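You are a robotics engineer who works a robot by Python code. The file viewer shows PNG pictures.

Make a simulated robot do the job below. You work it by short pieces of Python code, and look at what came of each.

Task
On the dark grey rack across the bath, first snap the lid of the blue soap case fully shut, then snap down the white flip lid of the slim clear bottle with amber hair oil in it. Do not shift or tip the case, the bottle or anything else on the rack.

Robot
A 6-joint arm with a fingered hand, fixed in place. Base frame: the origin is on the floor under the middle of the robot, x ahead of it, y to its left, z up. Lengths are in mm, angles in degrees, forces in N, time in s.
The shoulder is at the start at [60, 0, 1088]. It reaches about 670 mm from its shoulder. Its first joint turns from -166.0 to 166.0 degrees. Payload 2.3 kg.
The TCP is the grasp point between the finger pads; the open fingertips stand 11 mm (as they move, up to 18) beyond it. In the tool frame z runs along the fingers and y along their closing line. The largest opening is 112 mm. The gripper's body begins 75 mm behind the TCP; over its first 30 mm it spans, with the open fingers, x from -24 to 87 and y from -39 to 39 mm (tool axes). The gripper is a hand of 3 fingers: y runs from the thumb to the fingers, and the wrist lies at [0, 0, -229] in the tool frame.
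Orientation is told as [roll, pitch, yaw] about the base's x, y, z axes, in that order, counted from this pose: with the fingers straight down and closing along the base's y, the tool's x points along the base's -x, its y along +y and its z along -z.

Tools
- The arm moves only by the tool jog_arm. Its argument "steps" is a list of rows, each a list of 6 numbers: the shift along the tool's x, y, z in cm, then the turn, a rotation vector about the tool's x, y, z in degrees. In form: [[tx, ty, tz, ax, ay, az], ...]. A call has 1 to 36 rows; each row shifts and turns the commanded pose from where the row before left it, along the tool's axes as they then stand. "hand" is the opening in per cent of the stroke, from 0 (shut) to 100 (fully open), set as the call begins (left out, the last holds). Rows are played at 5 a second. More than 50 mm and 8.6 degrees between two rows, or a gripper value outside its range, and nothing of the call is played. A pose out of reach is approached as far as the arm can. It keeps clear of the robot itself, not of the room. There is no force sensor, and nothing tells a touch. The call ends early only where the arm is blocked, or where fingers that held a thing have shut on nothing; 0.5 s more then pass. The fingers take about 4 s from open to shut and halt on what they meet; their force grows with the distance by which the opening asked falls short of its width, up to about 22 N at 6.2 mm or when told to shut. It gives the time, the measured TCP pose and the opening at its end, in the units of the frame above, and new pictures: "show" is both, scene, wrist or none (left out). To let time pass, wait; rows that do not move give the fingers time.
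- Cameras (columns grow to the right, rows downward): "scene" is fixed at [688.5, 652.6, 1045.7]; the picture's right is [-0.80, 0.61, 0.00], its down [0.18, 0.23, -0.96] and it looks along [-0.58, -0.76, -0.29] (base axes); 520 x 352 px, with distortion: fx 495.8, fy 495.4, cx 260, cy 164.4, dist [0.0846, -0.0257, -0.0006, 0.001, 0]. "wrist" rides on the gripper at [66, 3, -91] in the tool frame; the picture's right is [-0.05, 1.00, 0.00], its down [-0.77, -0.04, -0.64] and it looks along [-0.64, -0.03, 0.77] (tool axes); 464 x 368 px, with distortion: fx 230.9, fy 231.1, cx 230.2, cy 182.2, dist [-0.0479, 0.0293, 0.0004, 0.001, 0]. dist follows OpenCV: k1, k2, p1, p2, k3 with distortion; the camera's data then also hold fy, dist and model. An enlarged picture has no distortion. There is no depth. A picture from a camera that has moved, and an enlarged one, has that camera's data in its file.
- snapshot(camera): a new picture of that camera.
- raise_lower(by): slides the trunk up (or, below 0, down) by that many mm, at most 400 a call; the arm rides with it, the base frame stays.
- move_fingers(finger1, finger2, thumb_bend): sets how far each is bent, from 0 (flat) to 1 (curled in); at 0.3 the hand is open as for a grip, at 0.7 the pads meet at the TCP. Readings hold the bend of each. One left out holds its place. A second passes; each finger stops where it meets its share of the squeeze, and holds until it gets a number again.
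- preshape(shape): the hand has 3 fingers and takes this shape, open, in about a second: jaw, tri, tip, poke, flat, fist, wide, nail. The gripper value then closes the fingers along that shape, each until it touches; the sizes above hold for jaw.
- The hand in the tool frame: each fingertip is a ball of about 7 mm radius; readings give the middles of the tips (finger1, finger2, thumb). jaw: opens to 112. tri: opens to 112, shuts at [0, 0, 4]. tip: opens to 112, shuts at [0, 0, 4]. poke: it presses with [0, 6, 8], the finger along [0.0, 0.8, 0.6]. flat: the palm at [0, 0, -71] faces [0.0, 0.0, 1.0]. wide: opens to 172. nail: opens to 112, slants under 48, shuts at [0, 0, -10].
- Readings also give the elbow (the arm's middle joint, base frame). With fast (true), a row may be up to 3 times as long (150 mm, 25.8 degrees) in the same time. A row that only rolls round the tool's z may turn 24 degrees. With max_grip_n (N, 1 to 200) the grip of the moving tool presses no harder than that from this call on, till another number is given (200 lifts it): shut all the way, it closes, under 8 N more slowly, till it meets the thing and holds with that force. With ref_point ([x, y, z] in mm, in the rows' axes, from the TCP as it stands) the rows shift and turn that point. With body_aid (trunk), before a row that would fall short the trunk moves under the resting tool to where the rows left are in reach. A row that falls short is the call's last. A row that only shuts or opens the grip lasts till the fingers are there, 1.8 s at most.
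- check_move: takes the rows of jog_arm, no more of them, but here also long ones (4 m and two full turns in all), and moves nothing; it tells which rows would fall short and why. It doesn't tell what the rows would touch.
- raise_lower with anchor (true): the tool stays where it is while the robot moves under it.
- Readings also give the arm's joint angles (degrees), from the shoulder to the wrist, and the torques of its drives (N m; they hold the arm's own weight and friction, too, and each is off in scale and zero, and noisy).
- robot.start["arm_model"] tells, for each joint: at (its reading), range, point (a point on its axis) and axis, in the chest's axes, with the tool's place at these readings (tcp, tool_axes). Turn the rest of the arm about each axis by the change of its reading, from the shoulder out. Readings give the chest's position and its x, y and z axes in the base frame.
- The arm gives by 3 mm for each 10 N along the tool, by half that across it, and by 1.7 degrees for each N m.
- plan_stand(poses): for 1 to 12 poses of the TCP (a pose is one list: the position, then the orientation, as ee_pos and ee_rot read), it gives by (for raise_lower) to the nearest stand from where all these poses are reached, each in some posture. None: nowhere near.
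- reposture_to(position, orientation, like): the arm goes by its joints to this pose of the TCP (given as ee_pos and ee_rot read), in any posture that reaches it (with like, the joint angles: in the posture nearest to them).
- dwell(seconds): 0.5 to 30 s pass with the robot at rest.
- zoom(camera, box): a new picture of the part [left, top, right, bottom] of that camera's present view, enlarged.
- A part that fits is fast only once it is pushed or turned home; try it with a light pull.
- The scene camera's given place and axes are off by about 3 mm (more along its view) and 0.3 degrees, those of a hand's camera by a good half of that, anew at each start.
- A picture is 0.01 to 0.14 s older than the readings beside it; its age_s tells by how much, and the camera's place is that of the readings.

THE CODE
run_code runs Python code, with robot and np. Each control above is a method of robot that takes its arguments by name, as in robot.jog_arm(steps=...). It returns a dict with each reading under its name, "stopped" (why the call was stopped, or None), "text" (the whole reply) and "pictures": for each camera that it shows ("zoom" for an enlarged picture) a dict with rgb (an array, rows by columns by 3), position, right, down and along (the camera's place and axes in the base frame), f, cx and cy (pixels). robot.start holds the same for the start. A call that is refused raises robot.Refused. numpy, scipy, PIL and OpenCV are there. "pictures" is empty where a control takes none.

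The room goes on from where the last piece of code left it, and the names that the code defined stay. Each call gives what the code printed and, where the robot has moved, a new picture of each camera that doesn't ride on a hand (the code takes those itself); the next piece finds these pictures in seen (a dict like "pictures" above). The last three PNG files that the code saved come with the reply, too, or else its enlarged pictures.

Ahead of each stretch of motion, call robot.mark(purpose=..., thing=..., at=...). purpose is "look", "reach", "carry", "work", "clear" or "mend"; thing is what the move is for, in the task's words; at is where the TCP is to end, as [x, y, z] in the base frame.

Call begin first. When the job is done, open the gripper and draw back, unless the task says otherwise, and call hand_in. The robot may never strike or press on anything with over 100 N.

Request:
begin()

```text
The code runs in /workdir/runs/start0.
time_s: 0.0
ee_pos: [196.5, 182.9, 924.0]
ee_rot: [-0.1, -0.1, 0.0]
gripper_width: 112.0
shape: jaw
bend: [0.3, 0.3, 0.3]
fingertips: [[9.8, 61.8, 4.7], [-10.0, 62.3, 5.4], [0.1, -63.2, 3.5]]
joint angles: [-52.8, 12.1, 0.0, 131.4, -10.9, 42.3, -48.3]
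joint torques: [-0.02, -3.04, 0.1, -2.08, 0.01, 0.05, 0.03]
elbow: [106.9, 60.1, 1303.0]
trunk travel left (down, up): [-443.0, 147.0]
chest position: [-1.7, 2.0, 1088.6]
chest axes: [[1.0, 0.0, 0.0009], [0.0, 1.0, -0.0017], [-0.0009, 0.0017, 1.0]]
at 0 s; pictures: scene
```

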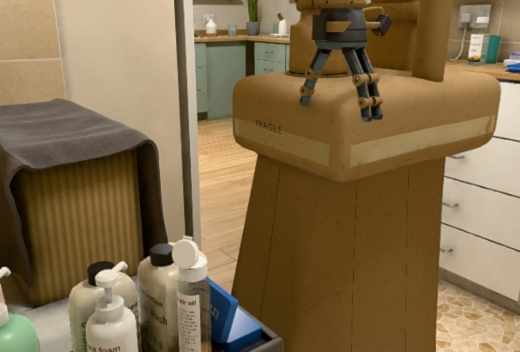

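```python
print(robot.start.keys())
print(robot.start['arm_model'])
from PIL import Image
import cv2
def save(p,name,s=2):
    im=Image.fromarray(p['rgb']); im=im.resize((int(im.width*s),int(im.height*s)),Image.LANCZOS); im.save(name)
r=robot.snapshot(camera='wrist'); w0=r['pictures']['wrist']
print({k:v for k,v in w0.items() if k!='rgb'})
save(w0,'w0.png')
r=robot.zoom(camera='scene',box=[120,220,300,352]); z0=r['pictures']['zoom']
print({k:v for k,v in z0.items() if k!='rgb'}, z0['rgb'].shape)
save(z0,'z0.png',2)
s0=robot.snapshot(camera='scene')['pictures']['scene']
print({k:v for k,v in s0.items() if k!='rgb'})
save(s0,'s0.png',2)
```

```text
dict_keys(['stopped', 'text', 'time_s', 'ee_pos', 'ee_rot', 'gripper_width', 'shape', 'bend', 'fingertips', 'joint angles', 'joint torques', 'elbow', 'trunk travel left (down, up)', 'chest position', 'chest axes', 'pictures', 'arm_model'])
{'at': [-52.78, 12.14, 0.0, 131.38, -10.85, 42.33, -48.26], 'range': [[-164.0, 164.0], [-84.0, 118.0], [0.0, 0.0], [2.0, 147.0], [-164.0, 164.0], [-164.0, 164.0], [-172.0, 172.0]], 'point': [[60.8, -1.6, -141.2], [60.9, -1.9, 0.0], [69.7, 9.5, 67.2], [108.0, 59.4, 217.5], [146.8, 110.7, 181.0], [198.4, 178.8, 65.6], [198.3, 179.1, -4.4]], 'axis': [[-0.0009, 0.0017, -1.0], [-0.7963, 0.6049, 0.0017], [0.0, 0.0, 0.0], [-0.7963, 0.6049, 0.0017], [0.3589, 0.4748, -0.8036], [-0.5771, 0.6477, -0.4975], [-0.0013, 0.003, -1.0]], 'slides': [False, False, False, False, False, False, False], 'tcp': [198.1, 179.5, -163.1], 'tool_axes': [[-1.0, 0.0002, 0.0013], [0.0002, 1.0, 0.003], [-0.0013, 0.003, -1.0]]}
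{'position': array([ 129.3,  185.3, 1013. ]), 'right': array([ 0.0476,  0.9989, -0.    ]), 'down': array([ 0.7705, -0.0367,  0.6364]), 'along': array([ 0.6357, -0.0304, -0.7713]), 'f': 230.9, 'cx': 230.2, 'cy': 182.2, 'fy': 231.1, 'dist': array([-0.0479,  0.0293,  0.0004,  0.001 ,  0.    ]), 'model': 'radial', 'age_s': 0.03}
{'position': array([ 688.5,  652.6, 1045.7]), 'right': array([-0.796 ,  0.6053,  0.    ]), 'down': array([ 0.176 ,  0.2314, -0.9568]), 'along': array([-0.5792, -0.7616, -0.2907]), 'f': 1343.0, 'cx': 394.2, 'cy': -149.8, 'age_s': 0.047} (353, 520, 3)
{'position': array([ 688.5,  652.6, 1045.7]), 'right': array([-0.796 ,  0.6053,  0.    ]), 'down': array([ 0.176 ,  0.2314, -0.9568]), 'along': array([-0.5792, -0.7616, -0.2907]), 'f': 495.8, 'cx': 260.0, 'cy': 164.4, 'fy': 495.4, 'dist': array([ 0.0846, -0.0257, -0.0006,  0.001 ,  0.    ]), 'model': 'radial', 'age_s': 0.047}
at 0 s; pictures: w0.png, z0.png, s0.png
```

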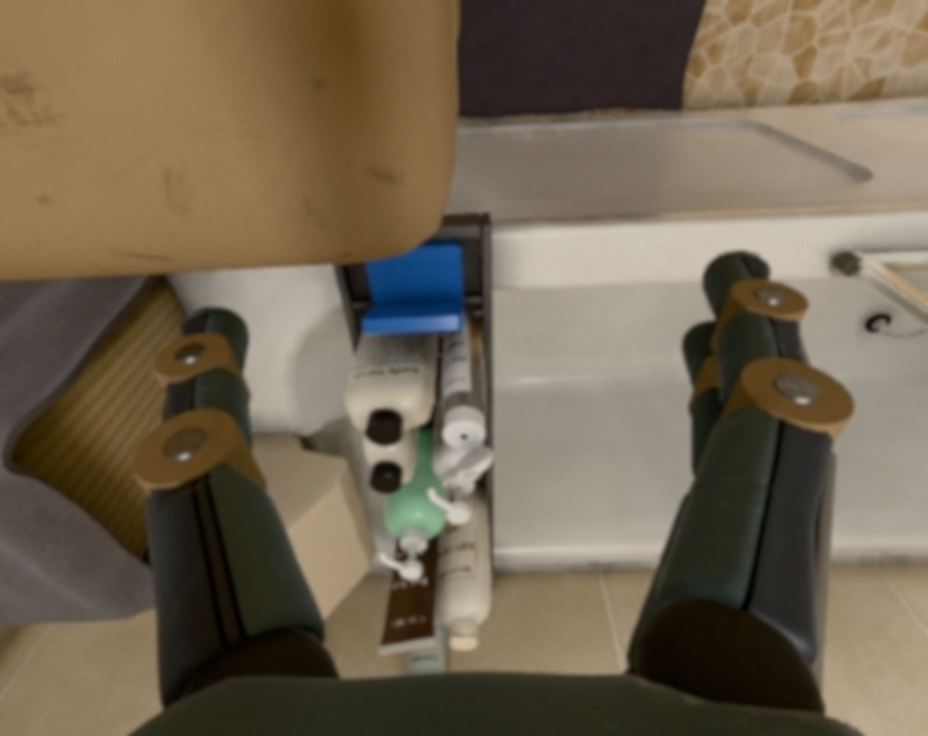

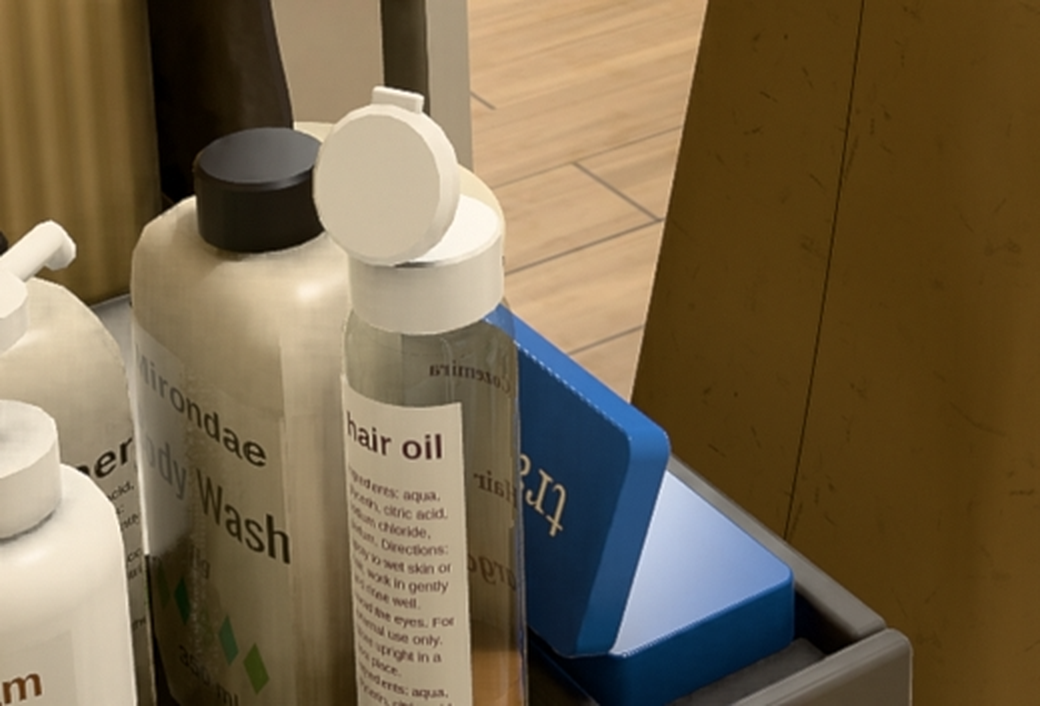

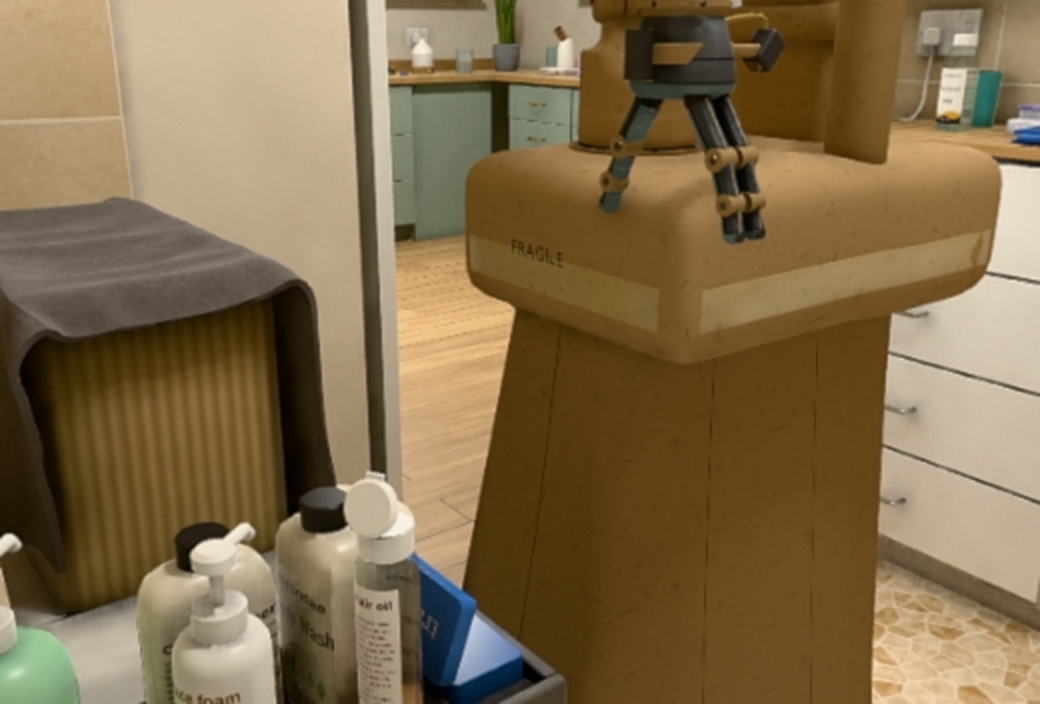

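```python
def Z(cam,box,name,s=2):
    p=robot.zoom(camera=cam,box=box)['pictures']['zoom']; save(p,name,s); 
    print(name,{k:v for k,v in p.items() if k!='rgb'},p['rgb'].shape); return p
zw1=Z('wrist',[160,95,260,175],'zw1.png')
zw2=Z('wrist',[170,175,270,255],'zw2.png')
zs1=Z('scene',[190,270,290,352],'zs1.png')
```

```text
zw1.png {'position': array([ 129.3,  185.3, 1013. ]), 'right': array([ 0.0476,  0.9989, -0.    ]), 'down': array([ 0.7705, -0.0367,  0.6364]), 'along': array([ 0.6357, -0.0304, -0.7713]), 'f': 1060.8, 'cx': 326.1, 'cy': 405.8, 'age_s': 0.03} (374, 464, 3)
zw2.png {'position': array([ 129.3,  185.3, 1013. ]), 'right': array([ 0.0476,  0.9989, -0.    ]), 'down': array([ 0.7705, -0.0367,  0.6364]), 'along': array([ 0.6357, -0.0304, -0.7713]), 'f': 1064.4, 'cx': 279.6, 'cy': 34.5, 'age_s': 0.03} (374, 464, 3)
zs1.png {'position': array([ 688.5,  652.6, 1045.7]), 'right': array([-0.796 ,  0.6053,  0.    ]), 'down': array([ 0.176 ,  0.2314, -0.9568]), 'along': array([-0.5792, -0.7616, -0.2907]), 'f': 2171.6, 'cx': 347.1, 'cy': -460.8, 'age_s': 0.047} (353, 520, 3)
at 0 s; pictures: zw1.png, zw2.png, zs1.png
```

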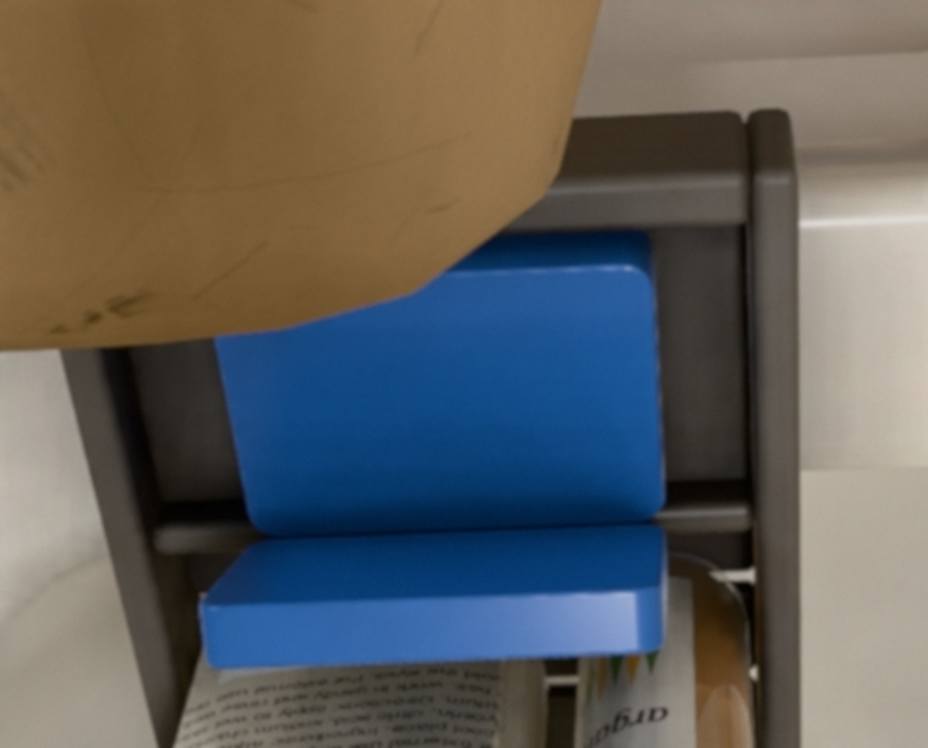

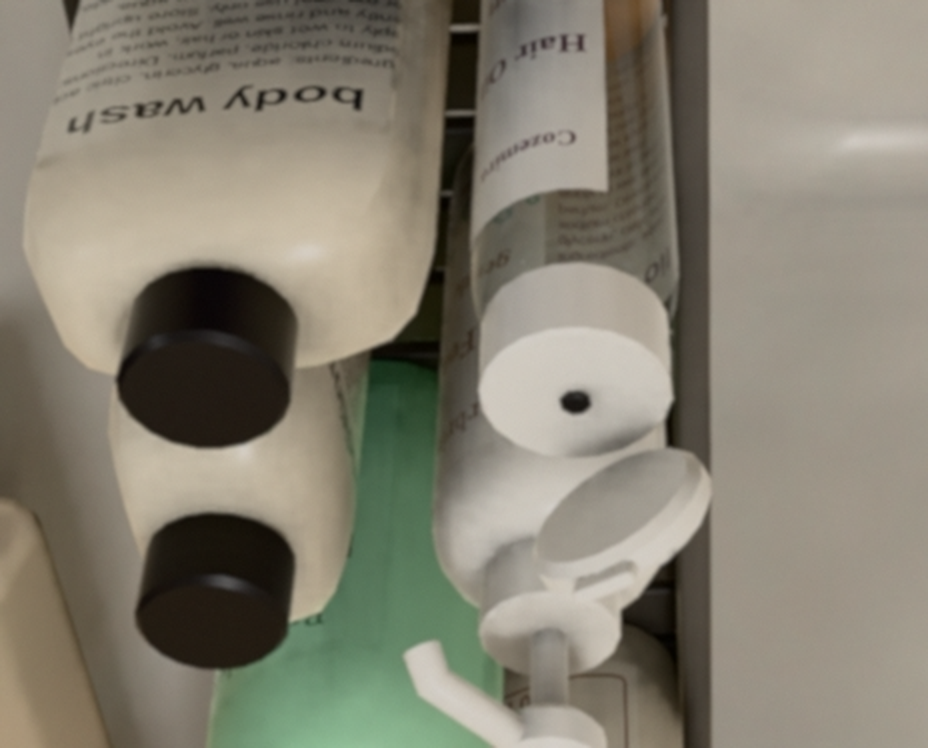

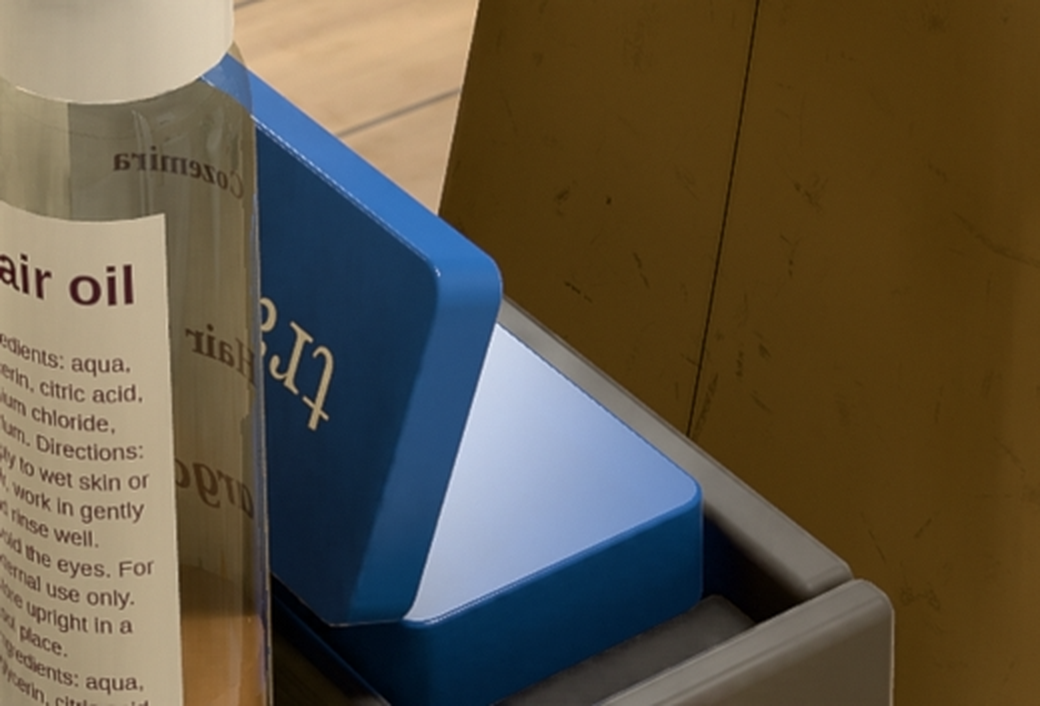

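```python
from scipy.spatial.transform import Rotation as Rot
np.set_printoptions(precision=1,suppress=True)
def ray(p,u,v,s=2):
    u=(u+.5)/s-.5; v=(v+.5)/s-.5
    if 'dist' in p:
        K=np.array([[p['f'],0,p['cx']],[0,p['fy'],p['cy']],[0,0,1]])
        x,y=cv2.undistortPoints(np.array([[[u,v]]],float),K,np.array(p['dist']))[0,0]
    else:
        x=(u-p['cx'])/p['f']; y=(v-p['cy'])/p['f']
    d=p['right']*x+p['down']*y+p['along']
    return np.array(p['position'],float),d/np.linalg.norm(d)
def tri(*rs):
    A=np.zeros((3,3));b=np.zeros(3)
    for o,d in rs:
        M=np.eye(3)-np.outer(d,d);A+=M;b+=M@o
    X=np.linalg.solve(A,b)
    return X,[round(float(np.linalg.norm(np.cross(X-o,d))),1) for o,d in rs]
def proj(p,X,s=2):
    X=np.atleast_2d(X)-p['position']
    c=np.stack([X@p['right'],X@p['down'],X@p['along']],1)
    if 'dist' in p:
        K=np.array([[p['f'],0,p['cx']],[0,p['fy'],p['cy']],[0,0,1]])
        uv=cv2.projectPoints(c,np.zeros(3),np.zeros(3),K,np.array(p['dist']))[0][:,0]
    else:
        uv=c[:,:2]/c[:,2:]*p['f']+[p['cx'],p['cy']]
    return (uv+.5)*s-.5
def onz(r,z):
    o,d=r; return o+d*(z-o[2])/d[2]
print('base near +y corner',tri(ray(zw1,648,270),ray(zs1,700,490)))
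print('lid tip inner +y',tri(ray(zw1,655,592),ray(zs1,498,272)))
print('lid tip outer +y',tri(ray(zw1,655,651),ray(zs1,438,272)))
print('hinge +y',tri(ray(zw1,660,515),ray(zs1,415,622)))
zs2=Z('scene',[155,225,235,290],'zs2.png')
zw3=Z('wrist',[205,195,265,255],'zw3.png')
zw4=Z('wrist',[150,150,290,340],'zw4.png')
```

```text
base near +y corner (array([317.1, 172.3, 620.2]), [4.3, 4.3])
lid tip inner +y (array([356.7, 172.2, 675.5]), [3.9, 3.9])
lid tip outer +y (array([367.6, 171.8, 679.4]), [3.8, 3.8])
hinge +y (array([373.4, 172.5, 620.4]), [3.9, 3.9])
zs2.png {'position': array([ 688.5,  652.6, 1045.7]), 'right': array([-0.8,  0.6,  0. ]), 'down': array([ 0.2,  0.2, -1. ]), 'along': array([-0.6, -0.8, -0.3]), 'f': 2707.3, 'cx': 613.5, 'cy': -329.9, 'age_s': 0.047} (353, 520, 3)
zw3.png {'position': array([ 129.3,  185.3, 1013. ]), 'right': array([ 0.,  1., -0.]), 'down': array([ 0.8, -0. ,  0.6]), 'along': array([ 0.6, -0. , -0.8]), 'f': 1432.2, 'cx': 202.3, 'cy': -79.5, 'age_s': 0.03} (374, 464, 3)
zw4.png {'position': array([ 129.3,  185.3, 1013. ]), 'right': array([ 0.,  1., -0.]), 'down': array([ 0.8, -0. ,  0.6]), 'along': array([ 0.6, -0. , -0.8]), 'f': 447.2, 'cx': 252.4, 'cy': 62.7, 'age_s': 0.03} (374, 464, 3)
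at 0 s; pictures: zs2.png, zw3.png, zw4.png
```

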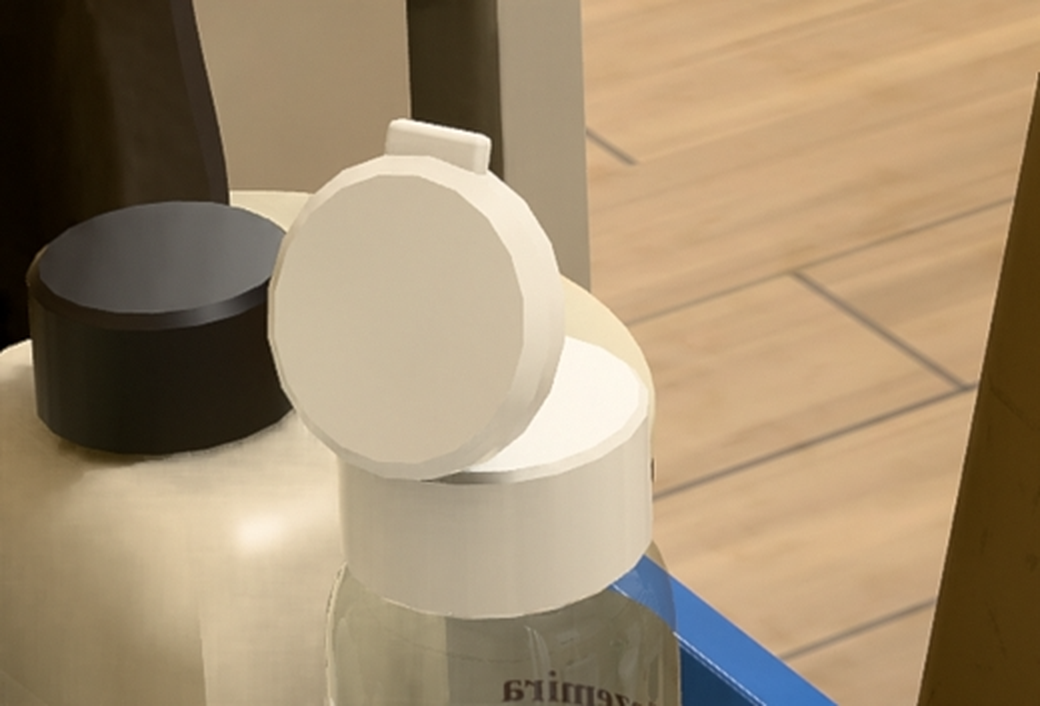

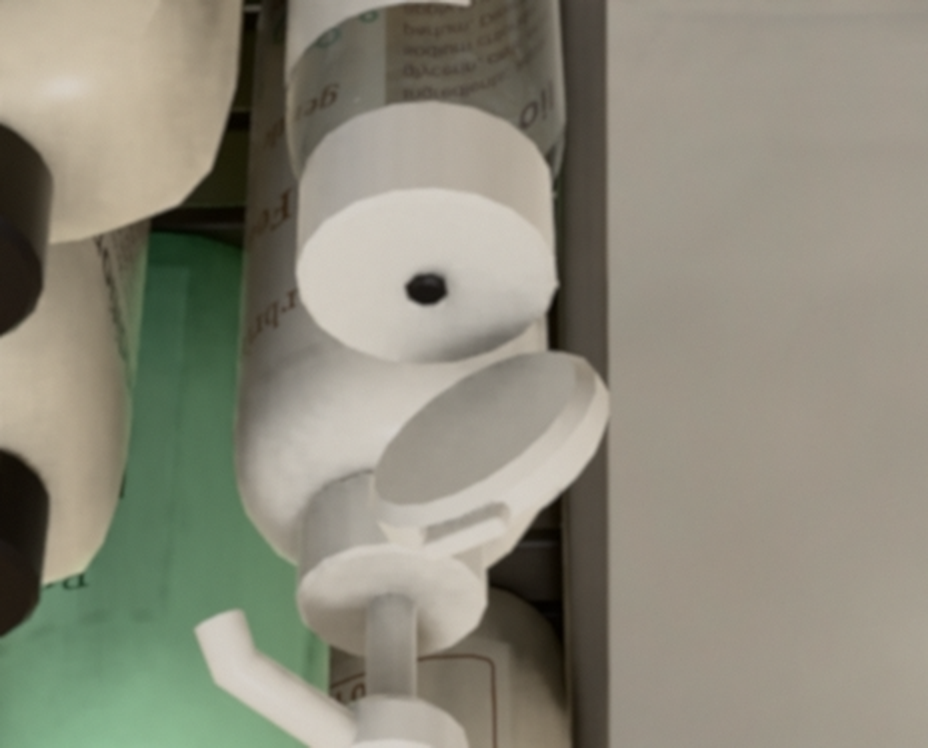

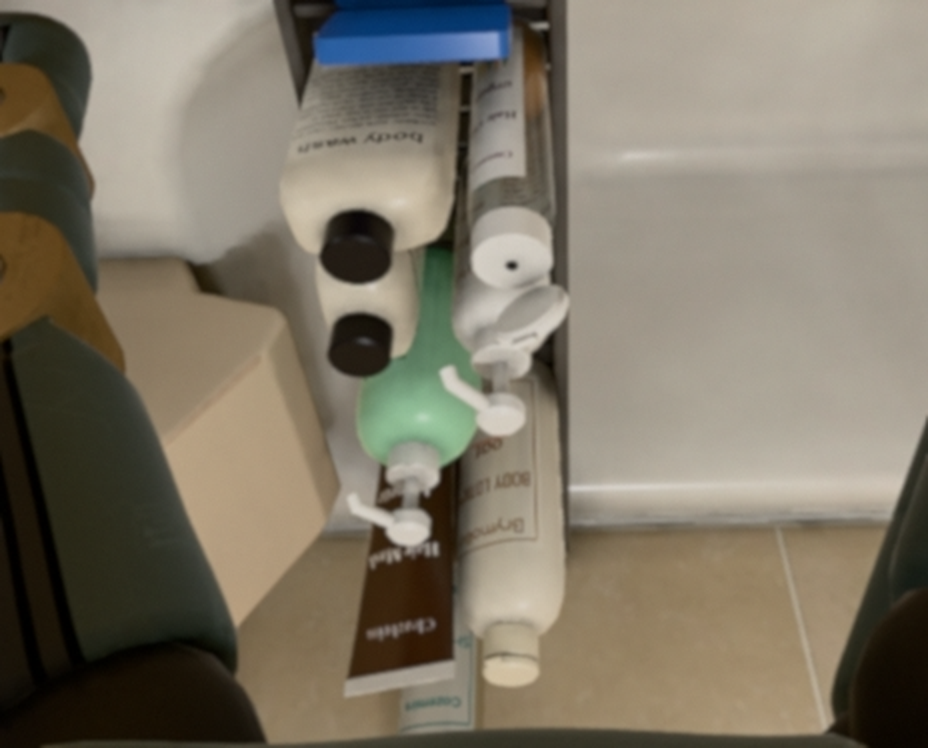

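```python
print('tab +y',tri(ray(zw3,507,520),ray(zs2,487,137)))
print('tab -y',tri(ray(zw3,427,552),ray(zs2,395,120)))
print('collar centre',tri(ray(zw3,427,275),ray(zs2,493,402)))
print('black cap',tri(ray(zw2,204,392),ray(zs2,168,258)))
print('pump head',tri(ray(zw4,501,418),ray(s0,213,549)))
print('black cap2',tri(ray(zw2,213,620),ray(s0,202,532)))
for n,uv in dict(a=(215,340),b=(255,530),c=(660,515),d=(650,268),e=(450,270)).items(): print(n,onz(ray(zw1,*uv),620))
for n,uv in dict(a=(202,603),b=(210,668),c=(660,592),d=(660,652)).items(): print(n,onz(ray(zw1,*uv),677))
def R_of(rot): return Rot.from_euler('xyz',rot,degrees=True).as_matrix()@np.diag([-1,1,-1.])
st=robot.start
Rm=R_of(st['ee_rot']); tips=np.array(st['fingertips'])@Rm.T+st['ee_pos']
print(tips)
zs3=Z('scene',[285,60,405,135],'zs3.png')
print(proj(zs3,tips)); print(proj(w0,tips))
def mark(name,p,pts,rad=None,s=2,col=(255,0,0)):
    im=np.array(Image.open(name).convert('RGB'))
    for X in np.atleast_2d(pts):
        uv=proj(p,X,s)[0]
        rr=3 if rad is None else rad*p['f']*s/((X-p['position'])@p['along'])
        cv2.circle(im,(int(round(uv[0])),int(round(uv[1]))),int(round(rr)),col,1,cv2.LINE_AA)
    Image.fromarray(im).save(name)
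mark('zs3.png',zs3,tips,7)
mark('w0.png',w0,tips,7)
zs4=Z('scene',[270,0,430,130],'zs4.png')
```

```text
tab +y (array([427.2, 181.7, 791.4]), [3.8, 3.8])
tab -y (array([433. , 171.6, 791.3]), [3.6, 3.6])
collar centre (array([422.4, 172. , 754.1]), [3.8, 3.8])
black cap (array([428.3, 102.2, 745.8]), [3.5, 3.5])
pump head (array([523.6, 162. , 767. ]), [4.5, 4.5])
black cap2 (array([506.1,  91.1, 741.3]), [4.5, 4.5])
a [324.9  87.  620. ]
b [370.   87.6 620. ]
c [370.5 175.3 620. ]
d [313.5 175.9 620. ]
e [312.  136.3 620. ]
a [350.7  89.  677. ]
b [365.8  87.8 677. ]
c [352.4 176.  677. ]
d [366.2 175.4 677. ]
[[186.7 244.7 919.2]
 [206.5 245.2 918.5]
 [196.4 119.7 920.6]]
zs3.png {'position': array([ 688.5,  652.6, 1045.7]), 'right': array([-0.8,  0.6,  0. ]), 'down': array([ 0.2,  0.2, -1. ]), 'along': array([-0.6, -0.8, -0.3]), 'f': 2168.0, 'cx': -109.0, 'cy': 467.6, 'age_s': 0.047} (353, 520, 3)
[[818.9 516.8]
 [731.2 538.3]
 [194.7 397.7]]
[[725.4 289.7]
 [702.6 354.1]
 [215.8 346.5]]
zs4.png {'position': array([ 688.5,  652.6, 1045.7]), 'right': array([-0.8,  0.6,  0. ]), 'down': array([ 0.2,  0.2, -1. ]), 'along': array([-0.6, -0.8, -0.3]), 'f': 1357.2, 'cx': 16.2, 'cy': 446.2, 'age_s': 0.047} (353, 520, 3)
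at 0 s; pictures: zs3.png, w0.png, zs4.png
```

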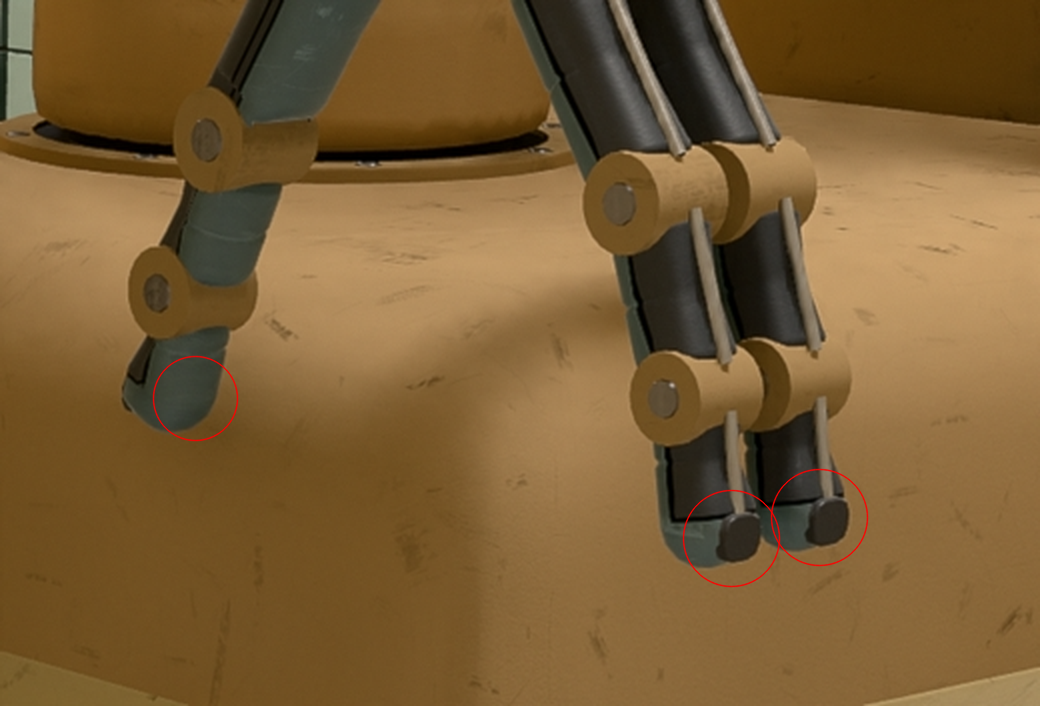

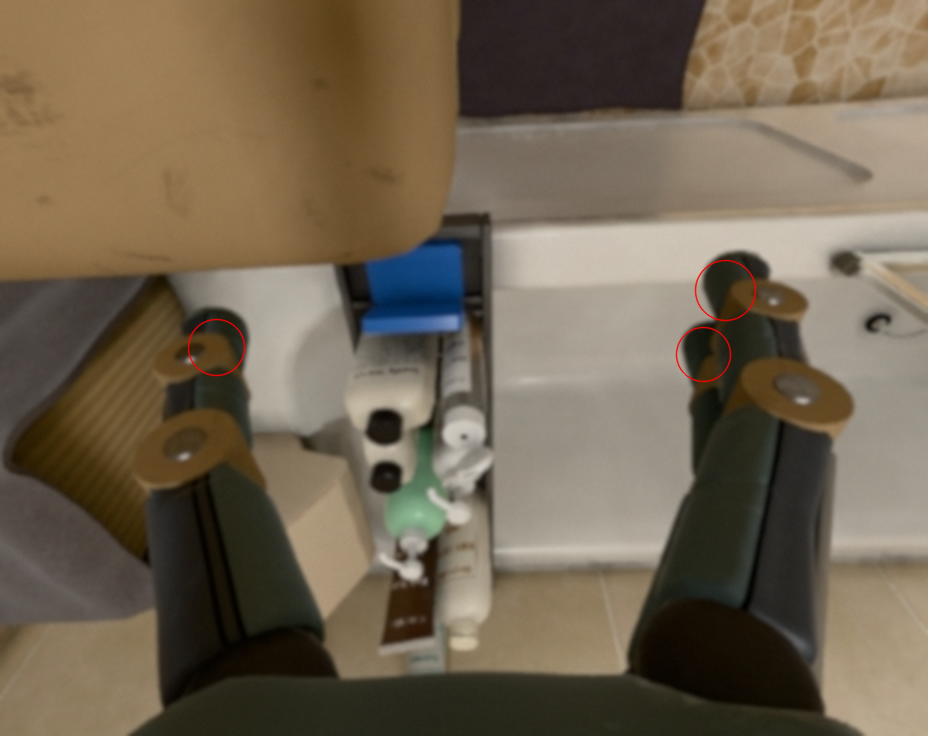

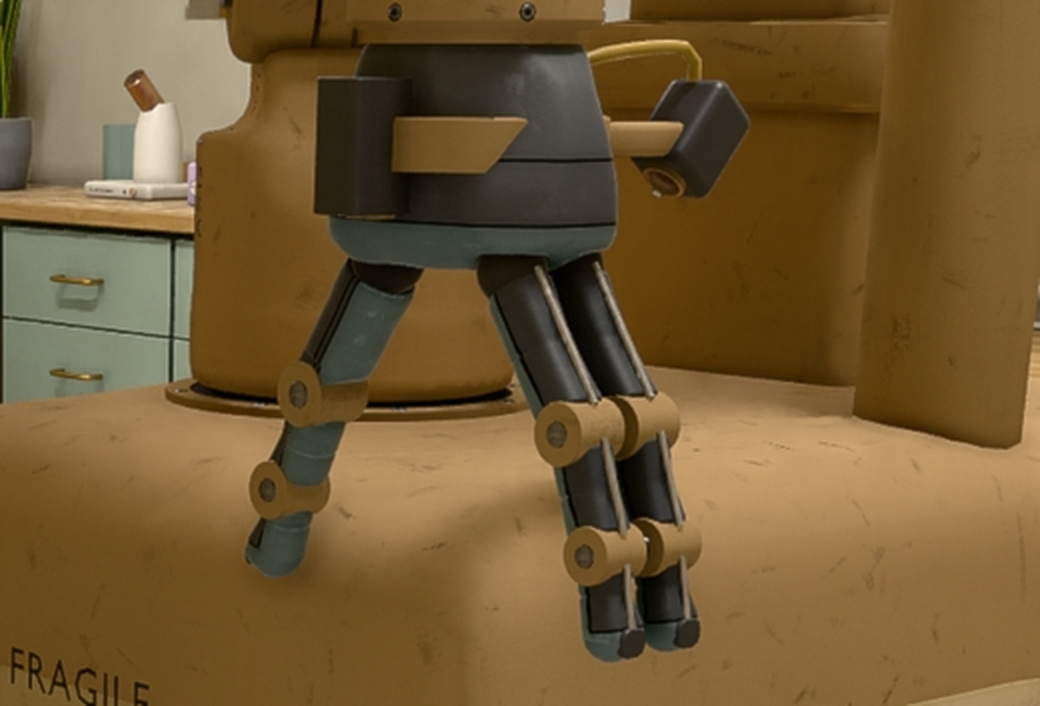

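```python
for z in (860,880,900,920):
    print(z,[onz(ray(w0,*uv),z) for uv in [(0,280),(340,265),(460,20),(455,150)]], onz(ray(s0,690,215),z))
from scipy.spatial.transform import Slerp
def rows_from(p0,R0,poses):
    rows=[];p=np.array(p0,float);R=R0
    for q,Rq in poses:
        rows.append([*(R.T@(np.array(q)-p)/10),*Rot.from_matrix(R.T@Rq).as_rotvec(degrees=True)])
        p=np.array(q,float);R=Rq
    return [[float(v) for v in r] for r in rows]
def bez(P,R0,R1,n,ease=True):
    P=[np.array(p,float) for p in P]; sl=Slerp([0,1],Rot.from_matrix([R0,R1])); out=[]
    for i in range(1,n+1):
        t=i/n
        if ease: t=0.5*t+0.5*(3*t*t-2*t**3)
        Q=list(P)
        while len(Q)>1: Q=[a*(1-t)+b*t for a,b in zip(Q,Q[1:])]
        out.append((Q[0],sl(t).as_matrix()))
    return out
cp=np.array(st['ee_pos']);cR=R_of(st['ee_rot'])
path=bez([cp,[340,140,900],[362,131,735]],cR,R_of([0,-12,0]),12)
print(robot.check_move(steps=rows_from(cp,cR,path+[([378,131,670],R_of([0,-12,0])),([325,131,635],R_of([0,-5,0])),([350,150,820],R_of([0,0,0])),([450,185,790],R_of([0,0,30])),([415,168,760],R_of([0,0,30]))]))['text'])
print(robot.plan_stand(poses=[[378,131,670,0,-12,0],[325,131,632,0,-5,0],[450,185,790,0,0,30],[415,168,760,0,0,30]])['text'])
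```

```text
860 [array([205.3,   6.4, 860. ]), array([205.9, 137.3, 860. ]), array([135.3, 184.7, 860. ]), array([168.4, 181.5, 860. ])] [-66.4 -51.2 860. ]
880 [array([195.4,  29.8, 880. ]), array([195.9, 143.5, 880. ]), array([134.6, 184.8, 880. ]), array([163.3, 182. , 880. ])] [ 14.9  24.6 880. ]
900 [array([185.4,  53.2, 900. ]), array([185.9, 149.8, 900. ]), array([133.8, 184.8, 900. ]), array([158.2, 182.5, 900. ])] [ 96.2 100.4 900. ]
920 [array([175.5,  76.5, 920. ]), array([175.9, 156.1, 920. ]), array([133. , 184.9, 920. ]), array([153.1, 183. , 920. ])] [177.5 176.2 920. ]
every row is in reach
fingertips at the last pose, as now bent (base frame): [[376.0, 216.0, 755.0], [393.0, 226.0, 755.0], [447.0, 113.0, 756.0]]
by: None
at 0 s; pictures: scene
```

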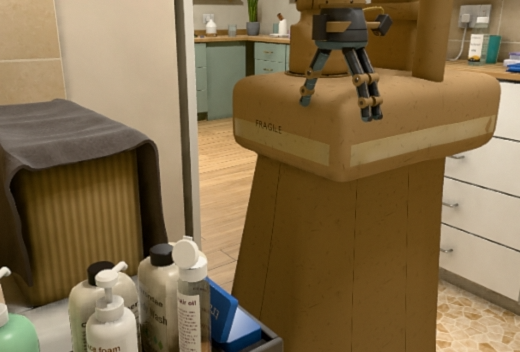

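```python
for P in [[378,131,670,0,-12,0],[325,131,632,0,-5,0],[325,131,622,0,0,0],[450,185,790,0,0,30],[415,168,760,0,0,30],[362,131,735,0,-12,0]]:
    print(P,robot.plan_stand(poses=[P])['text'])
for last in [([325,131,620],R_of([0,-5,0])),([320,131,615],R_of([0,0,0])),([320,131,615],R_of([0,-12,0]))]:
    print(robot.check_move(steps=rows_from(cp,cR,path+[([378,131,665],R_of([0,-12,0])),last]))['text'])
```

```text
[378, 131, 670, 0, -12, 0] by: 0.0
[325, 131, 632, 0, -5, 0] by: -100.0
[325, 131, 622, 0, 0, 0] by: -100.0
[450, 185, 790, 0, 0, 30] by: None
[415, 168, 760, 0, 0, 30] by: -100.0
[362, 131, 735, 0, -12, 0] by: 0.0
every row is in reach
fingertips at the last pose, as now bent (base frame): [[316.0, 193.0, 614.0], [336.0, 193.0, 616.0], [326.0, 68.0, 616.0]]
every row is in reach
fingertips at the last pose, as now bent (base frame): [[310.0, 193.0, 610.0], [330.0, 193.0, 610.0], [320.0, 68.0, 611.0]]
every row is in reach
fingertips at the last pose, as now bent (base frame): [[311.0, 193.0, 608.0], [331.0, 193.0, 612.0], [321.0, 68.0, 611.0]]
at 0 s; pictures: scene
```

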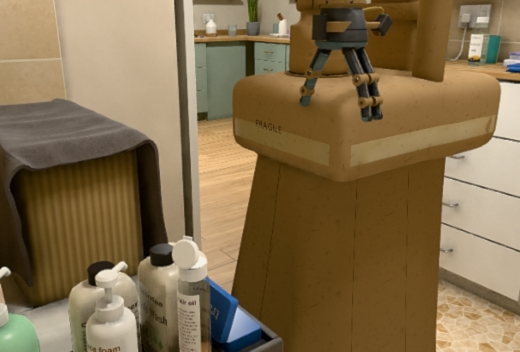

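```python
from scipy.optimize import least_squares
am=st['arm_model']; A0=np.array(am['at']); AP=np.array(am['point']); AX=np.array(am['axis'])
Cp=np.array(st['chest position']); CR=np.array(st['chest axes']).T
def fk(q,full=False):
    R=np.eye(3);t=np.zeros(3);pts=[];axs=[]
    for i in range(7):
        pts.append(CR@(R@AP[i]+t)+Cp);axs.append(CR@R@AX[i])
        if i==2: continue
        Ri=Rot.from_rotvec(AX[i]/np.linalg.norm(AX[i])*np.radians(q[i]-A0[i])).as_matrix()
        t=t+R@(AP[i]-Ri@AP[i]);R=R@Ri
    p=CR@(R@np.array(am['tcp'])+t)+Cp; Rt=CR@R@np.array(am['tool_axes']).T
    return (p,Rt,np.array(pts),np.array(axs)) if full else (p,Rt)
idx=[0,1,3,4,5,6]
def ik(p,R,q0):
    def f(x):
        q=np.zeros(7);q[idx]=x;a,B=fk(q)
        return np.r_[a-p,200*Rot.from_matrix(B@R.T).as_rotvec()]
    s=least_squares(f,np.array(q0)[idx]);q=np.zeros(7);q[idx]=s.x
    return q,np.linalg.norm(s.fun),np.linalg.svd(s.jac)[1][-1]
q=np.array(st['joint angles'])
for P in [[362,131,735,0,-12,0],[378,131,670,0,-12,0],[325,131,632,0,-12,0],[325,131,632,0,-5,0],[325,131,632,0,0,0],[380,160,800,0,-12,0],[445,182,785,0,-12,0],[415,168,760,0,-12,0],[445,182,785,0,-15,28],[415,168,760,0,-15,28],[445,182,785,0,-25,28],[415,168,760,0,-25,28]]:
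    q,e,sv=ik(np.array(P[:3]),R_of(P[3:]),q); print(P,q,round(e,2),round(sv,2),fk(q,True)[2][[3,5]].tolist().__repr__()[:0],fk(q,True)[2][3],fk(q,True)[2][5])
```

```text
[362, 131, 735, 0, -12, 0] [-27.2  64.3   0.  105.3 -94.6   6.3  28.1] 0.0 0.1  [ 254.2  100.1 1161. ] [314.5 131.1 958.7]
[378, 131, 670, 0, -12, 0] [-25.8  80.9   0.   87.8 -87.4   6.   19.6] 0.0 0.1  [ 267.   100.4 1095. ] [330.5 131.1 893.7]
[325, 131, 632, 0, -12, 0] [ -31.    87.8    0.    93.7 -156.    15.3   89.4] 0.0 0.39  [ 256.3  118.3 1067.6] [277.5 131.1 855.7]
[325, 131, 632, 0, -5, 0] [-28.   87.8   0.   87.1 -74.    2.8  10.5] 0.0 0.05  [ 262.1  108.1 1067.5] [305.1 131.  859.8]
[325, 131, 632, 0, 0, 0] [-26.2  88.8   0.   81.   -3.   11.8 -66.7] 0.0 0.41  [ 265.   101.5 1063.3] [325.  131.  860.7]
[380, 160, 800, 0, -12, 0] [-30.3  52.9   0.  102.2 -27.5  18.1 -42.6] 0.0 0.46  [ 232.4  101.4 1202.8] [ 332.5  160.  1023.7]
[445, 182, 785, 0, -12, 0] [-28.3  67.5   0.   71.5 -20.2  35.8 -61.9] 0.0 0.77  [ 255.5  105.7 1148.5] [ 397.4  182.  1008.7]
[415, 168, 760, 0, -12, 0] [-28.6  66.3   0.   84.5 -23.   22.6 -51.3] 0.0 0.58  [ 253.8  106.1 1153.3] [367.4 168.  983.7]
[445, 182, 785, 0, -15, 28] [ -24.8   64.6    0.    79.6   -3.8   24.1 -101.4] 0.0 0.68  [ 258.5   92.2 1159.7] [ 392.7  154.2 1005.9]
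[415, 168, 760, 0, -15, 28] [ -24.8   64.4    0.    91.1    2.2   11.1 -100.8] 0.0 0.33  [ 258.3   92.  1160.6] [362.7 140.2 980.9]
[445, 182, 785, 0, -25, 28] [-24.4  61.3   0.   94.2 -71.8  -1.8 -20.5] 0.0 0.03  [ 255.1   89.1 1172.1] [359.7 136.6 992.3]
[415, 168, 760, 0, -25, 28] [-24.4  63.1   0.  103.2  -4.5 -13.1 -82.4] 0.0 0.37  [ 257.5   89.9 1165.3] [329.6 122.6 967.3]
at 0 s; pictures: none, as the robot has not moved
```

```python
robot.mark(purpose='reach',thing='lid of the blue soap case',at=[378,131,675])
r=robot.preshape(shape='poke'); print(r['text'])
zs5=Z('scene',[270,0,430,130],'zs5.png')
w1=robot.snapshot(camera='wrist')['pictures']['wrist']; save(w1,'w1.png')
def tips_of(r): return np.array(r['fingertips'])@R_of(r['ee_rot']).T+r['ee_pos']
r1=r
mark('zs5.png',zs5,tips_of(r),7); mark('w1.png',w1,tips_of(r),7)
```

```text
time_s: 1.6
ee_pos: [196.5, 183.3, 923.9]
ee_rot: [-0.2, -0.2, 0.0]
gripper_width: 0.0
shape: poke
bend: [0.74, 0.74, 1.0]
fingertips: [[10.7, 11.4, -16.1], [-9.8, 11.8, -16.1], [0.2, 22.1, -12.3]]
joint angles: [-52.9, 12.2, 0.0, 131.3, -11.0, 42.4, -48.0]
joint torques: [-0.11, -3.03, 0.07, -1.98, 0.02, 0.04, 0.0]
elbow: [106.9, 60.1, 1303.0]
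trunk travel left (down, up): [-443.0, 147.0]
chest position: [-1.7, 2.0, 1088.6]
chest axes: [[1.0, 0.0, 0.0009], [0.0, 1.0, -0.0017], [-0.0009, 0.0017, 1.0]]
zs5.png {'position': array([ 688.5,  652.6, 1045.7]), 'right': array([-0.8,  0.6,  0. ]), 'down': array([ 0.2,  0.2, -1. ]), 'along': array([-0.6, -0.8, -0.3]), 'f': 1357.2, 'cx': 16.2, 'cy': 446.2, 'age_s': 0.052} (353, 520, 3)
at 2 s; pictures: scene, zs5.png, w1.png
```

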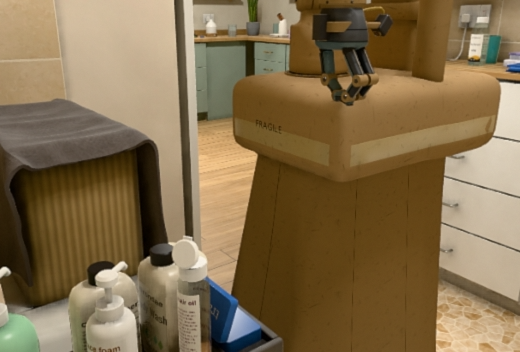

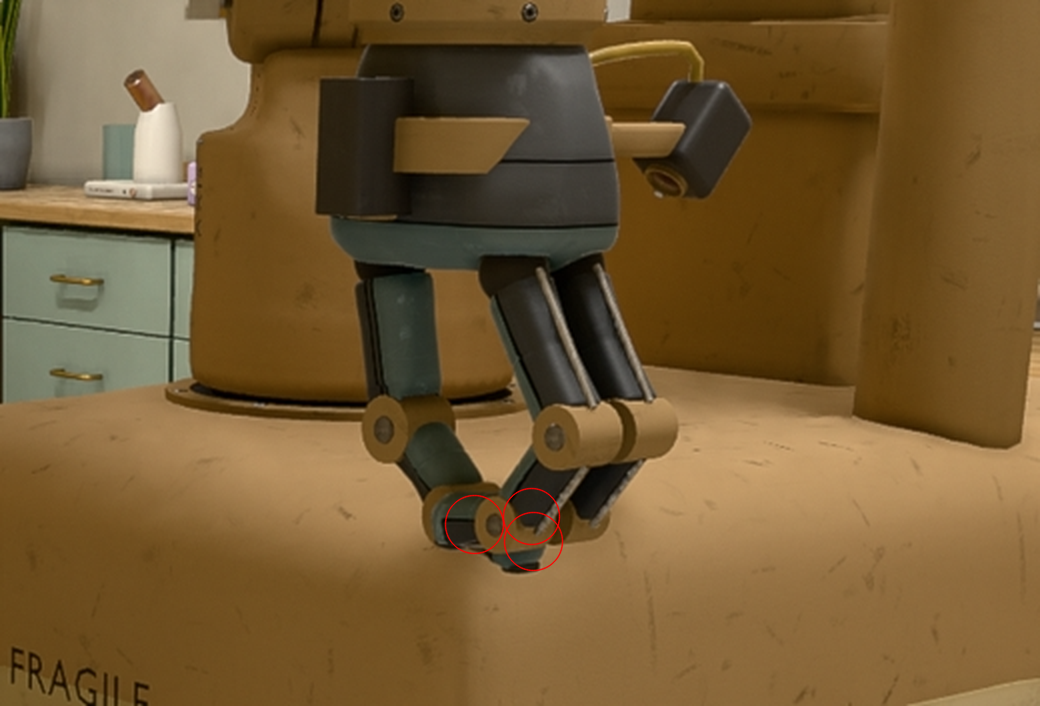

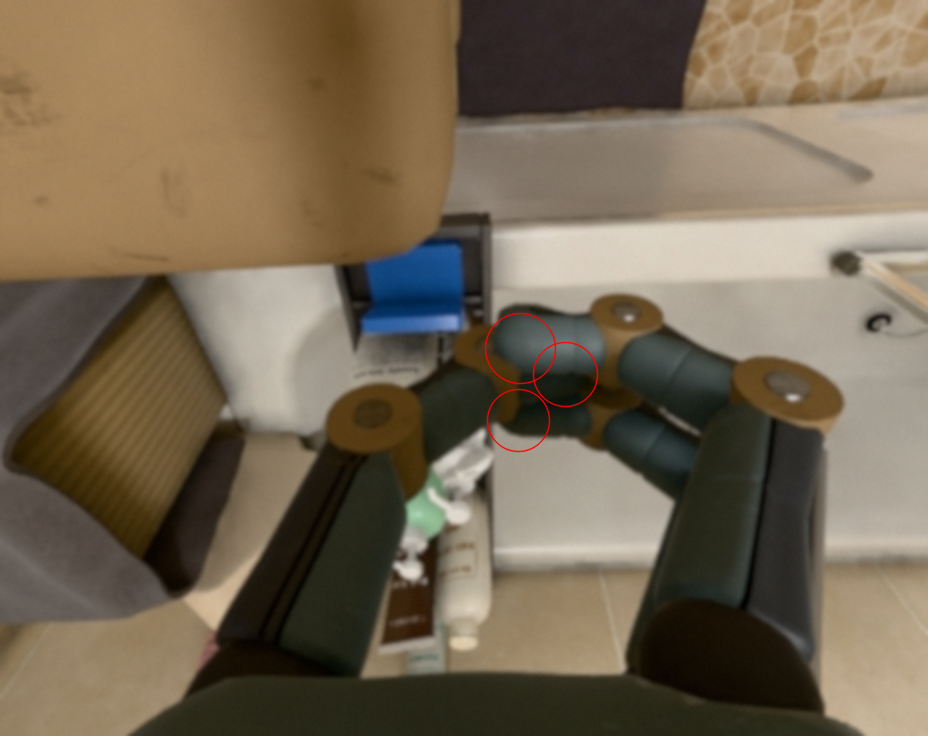

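```python
r=robot.snapshot(camera='wrist'); print(r['text']); w1=r['pictures']['wrist']; save(w1,'w1.png')
zs5=Z('scene',[305,50,395,115],'zs5.png')
print(robot.check_move(steps=[[0,0,0,0,0,0]])['text'])
```

```text
taken
zs5.png {'position': array([ 688.5,  652.6, 1045.7]), 'right': array([-0.8,  0.6,  0. ]), 'down': array([ 0.2,  0.2, -1. ]), 'along': array([-0.6, -0.8, -0.3]), 'f': 2700.1, 'cx': -226.6, 'cy': 620.1, 'age_s': 0.052} (353, 520, 3)
every row is in reach
fingertips at the last pose, as now bent (base frame): [[187.0, 194.0, 940.0], [207.0, 194.0, 940.0], [197.0, 204.0, 936.0]]
at 2 s; pictures: scene, w1.png, zs5.png
```

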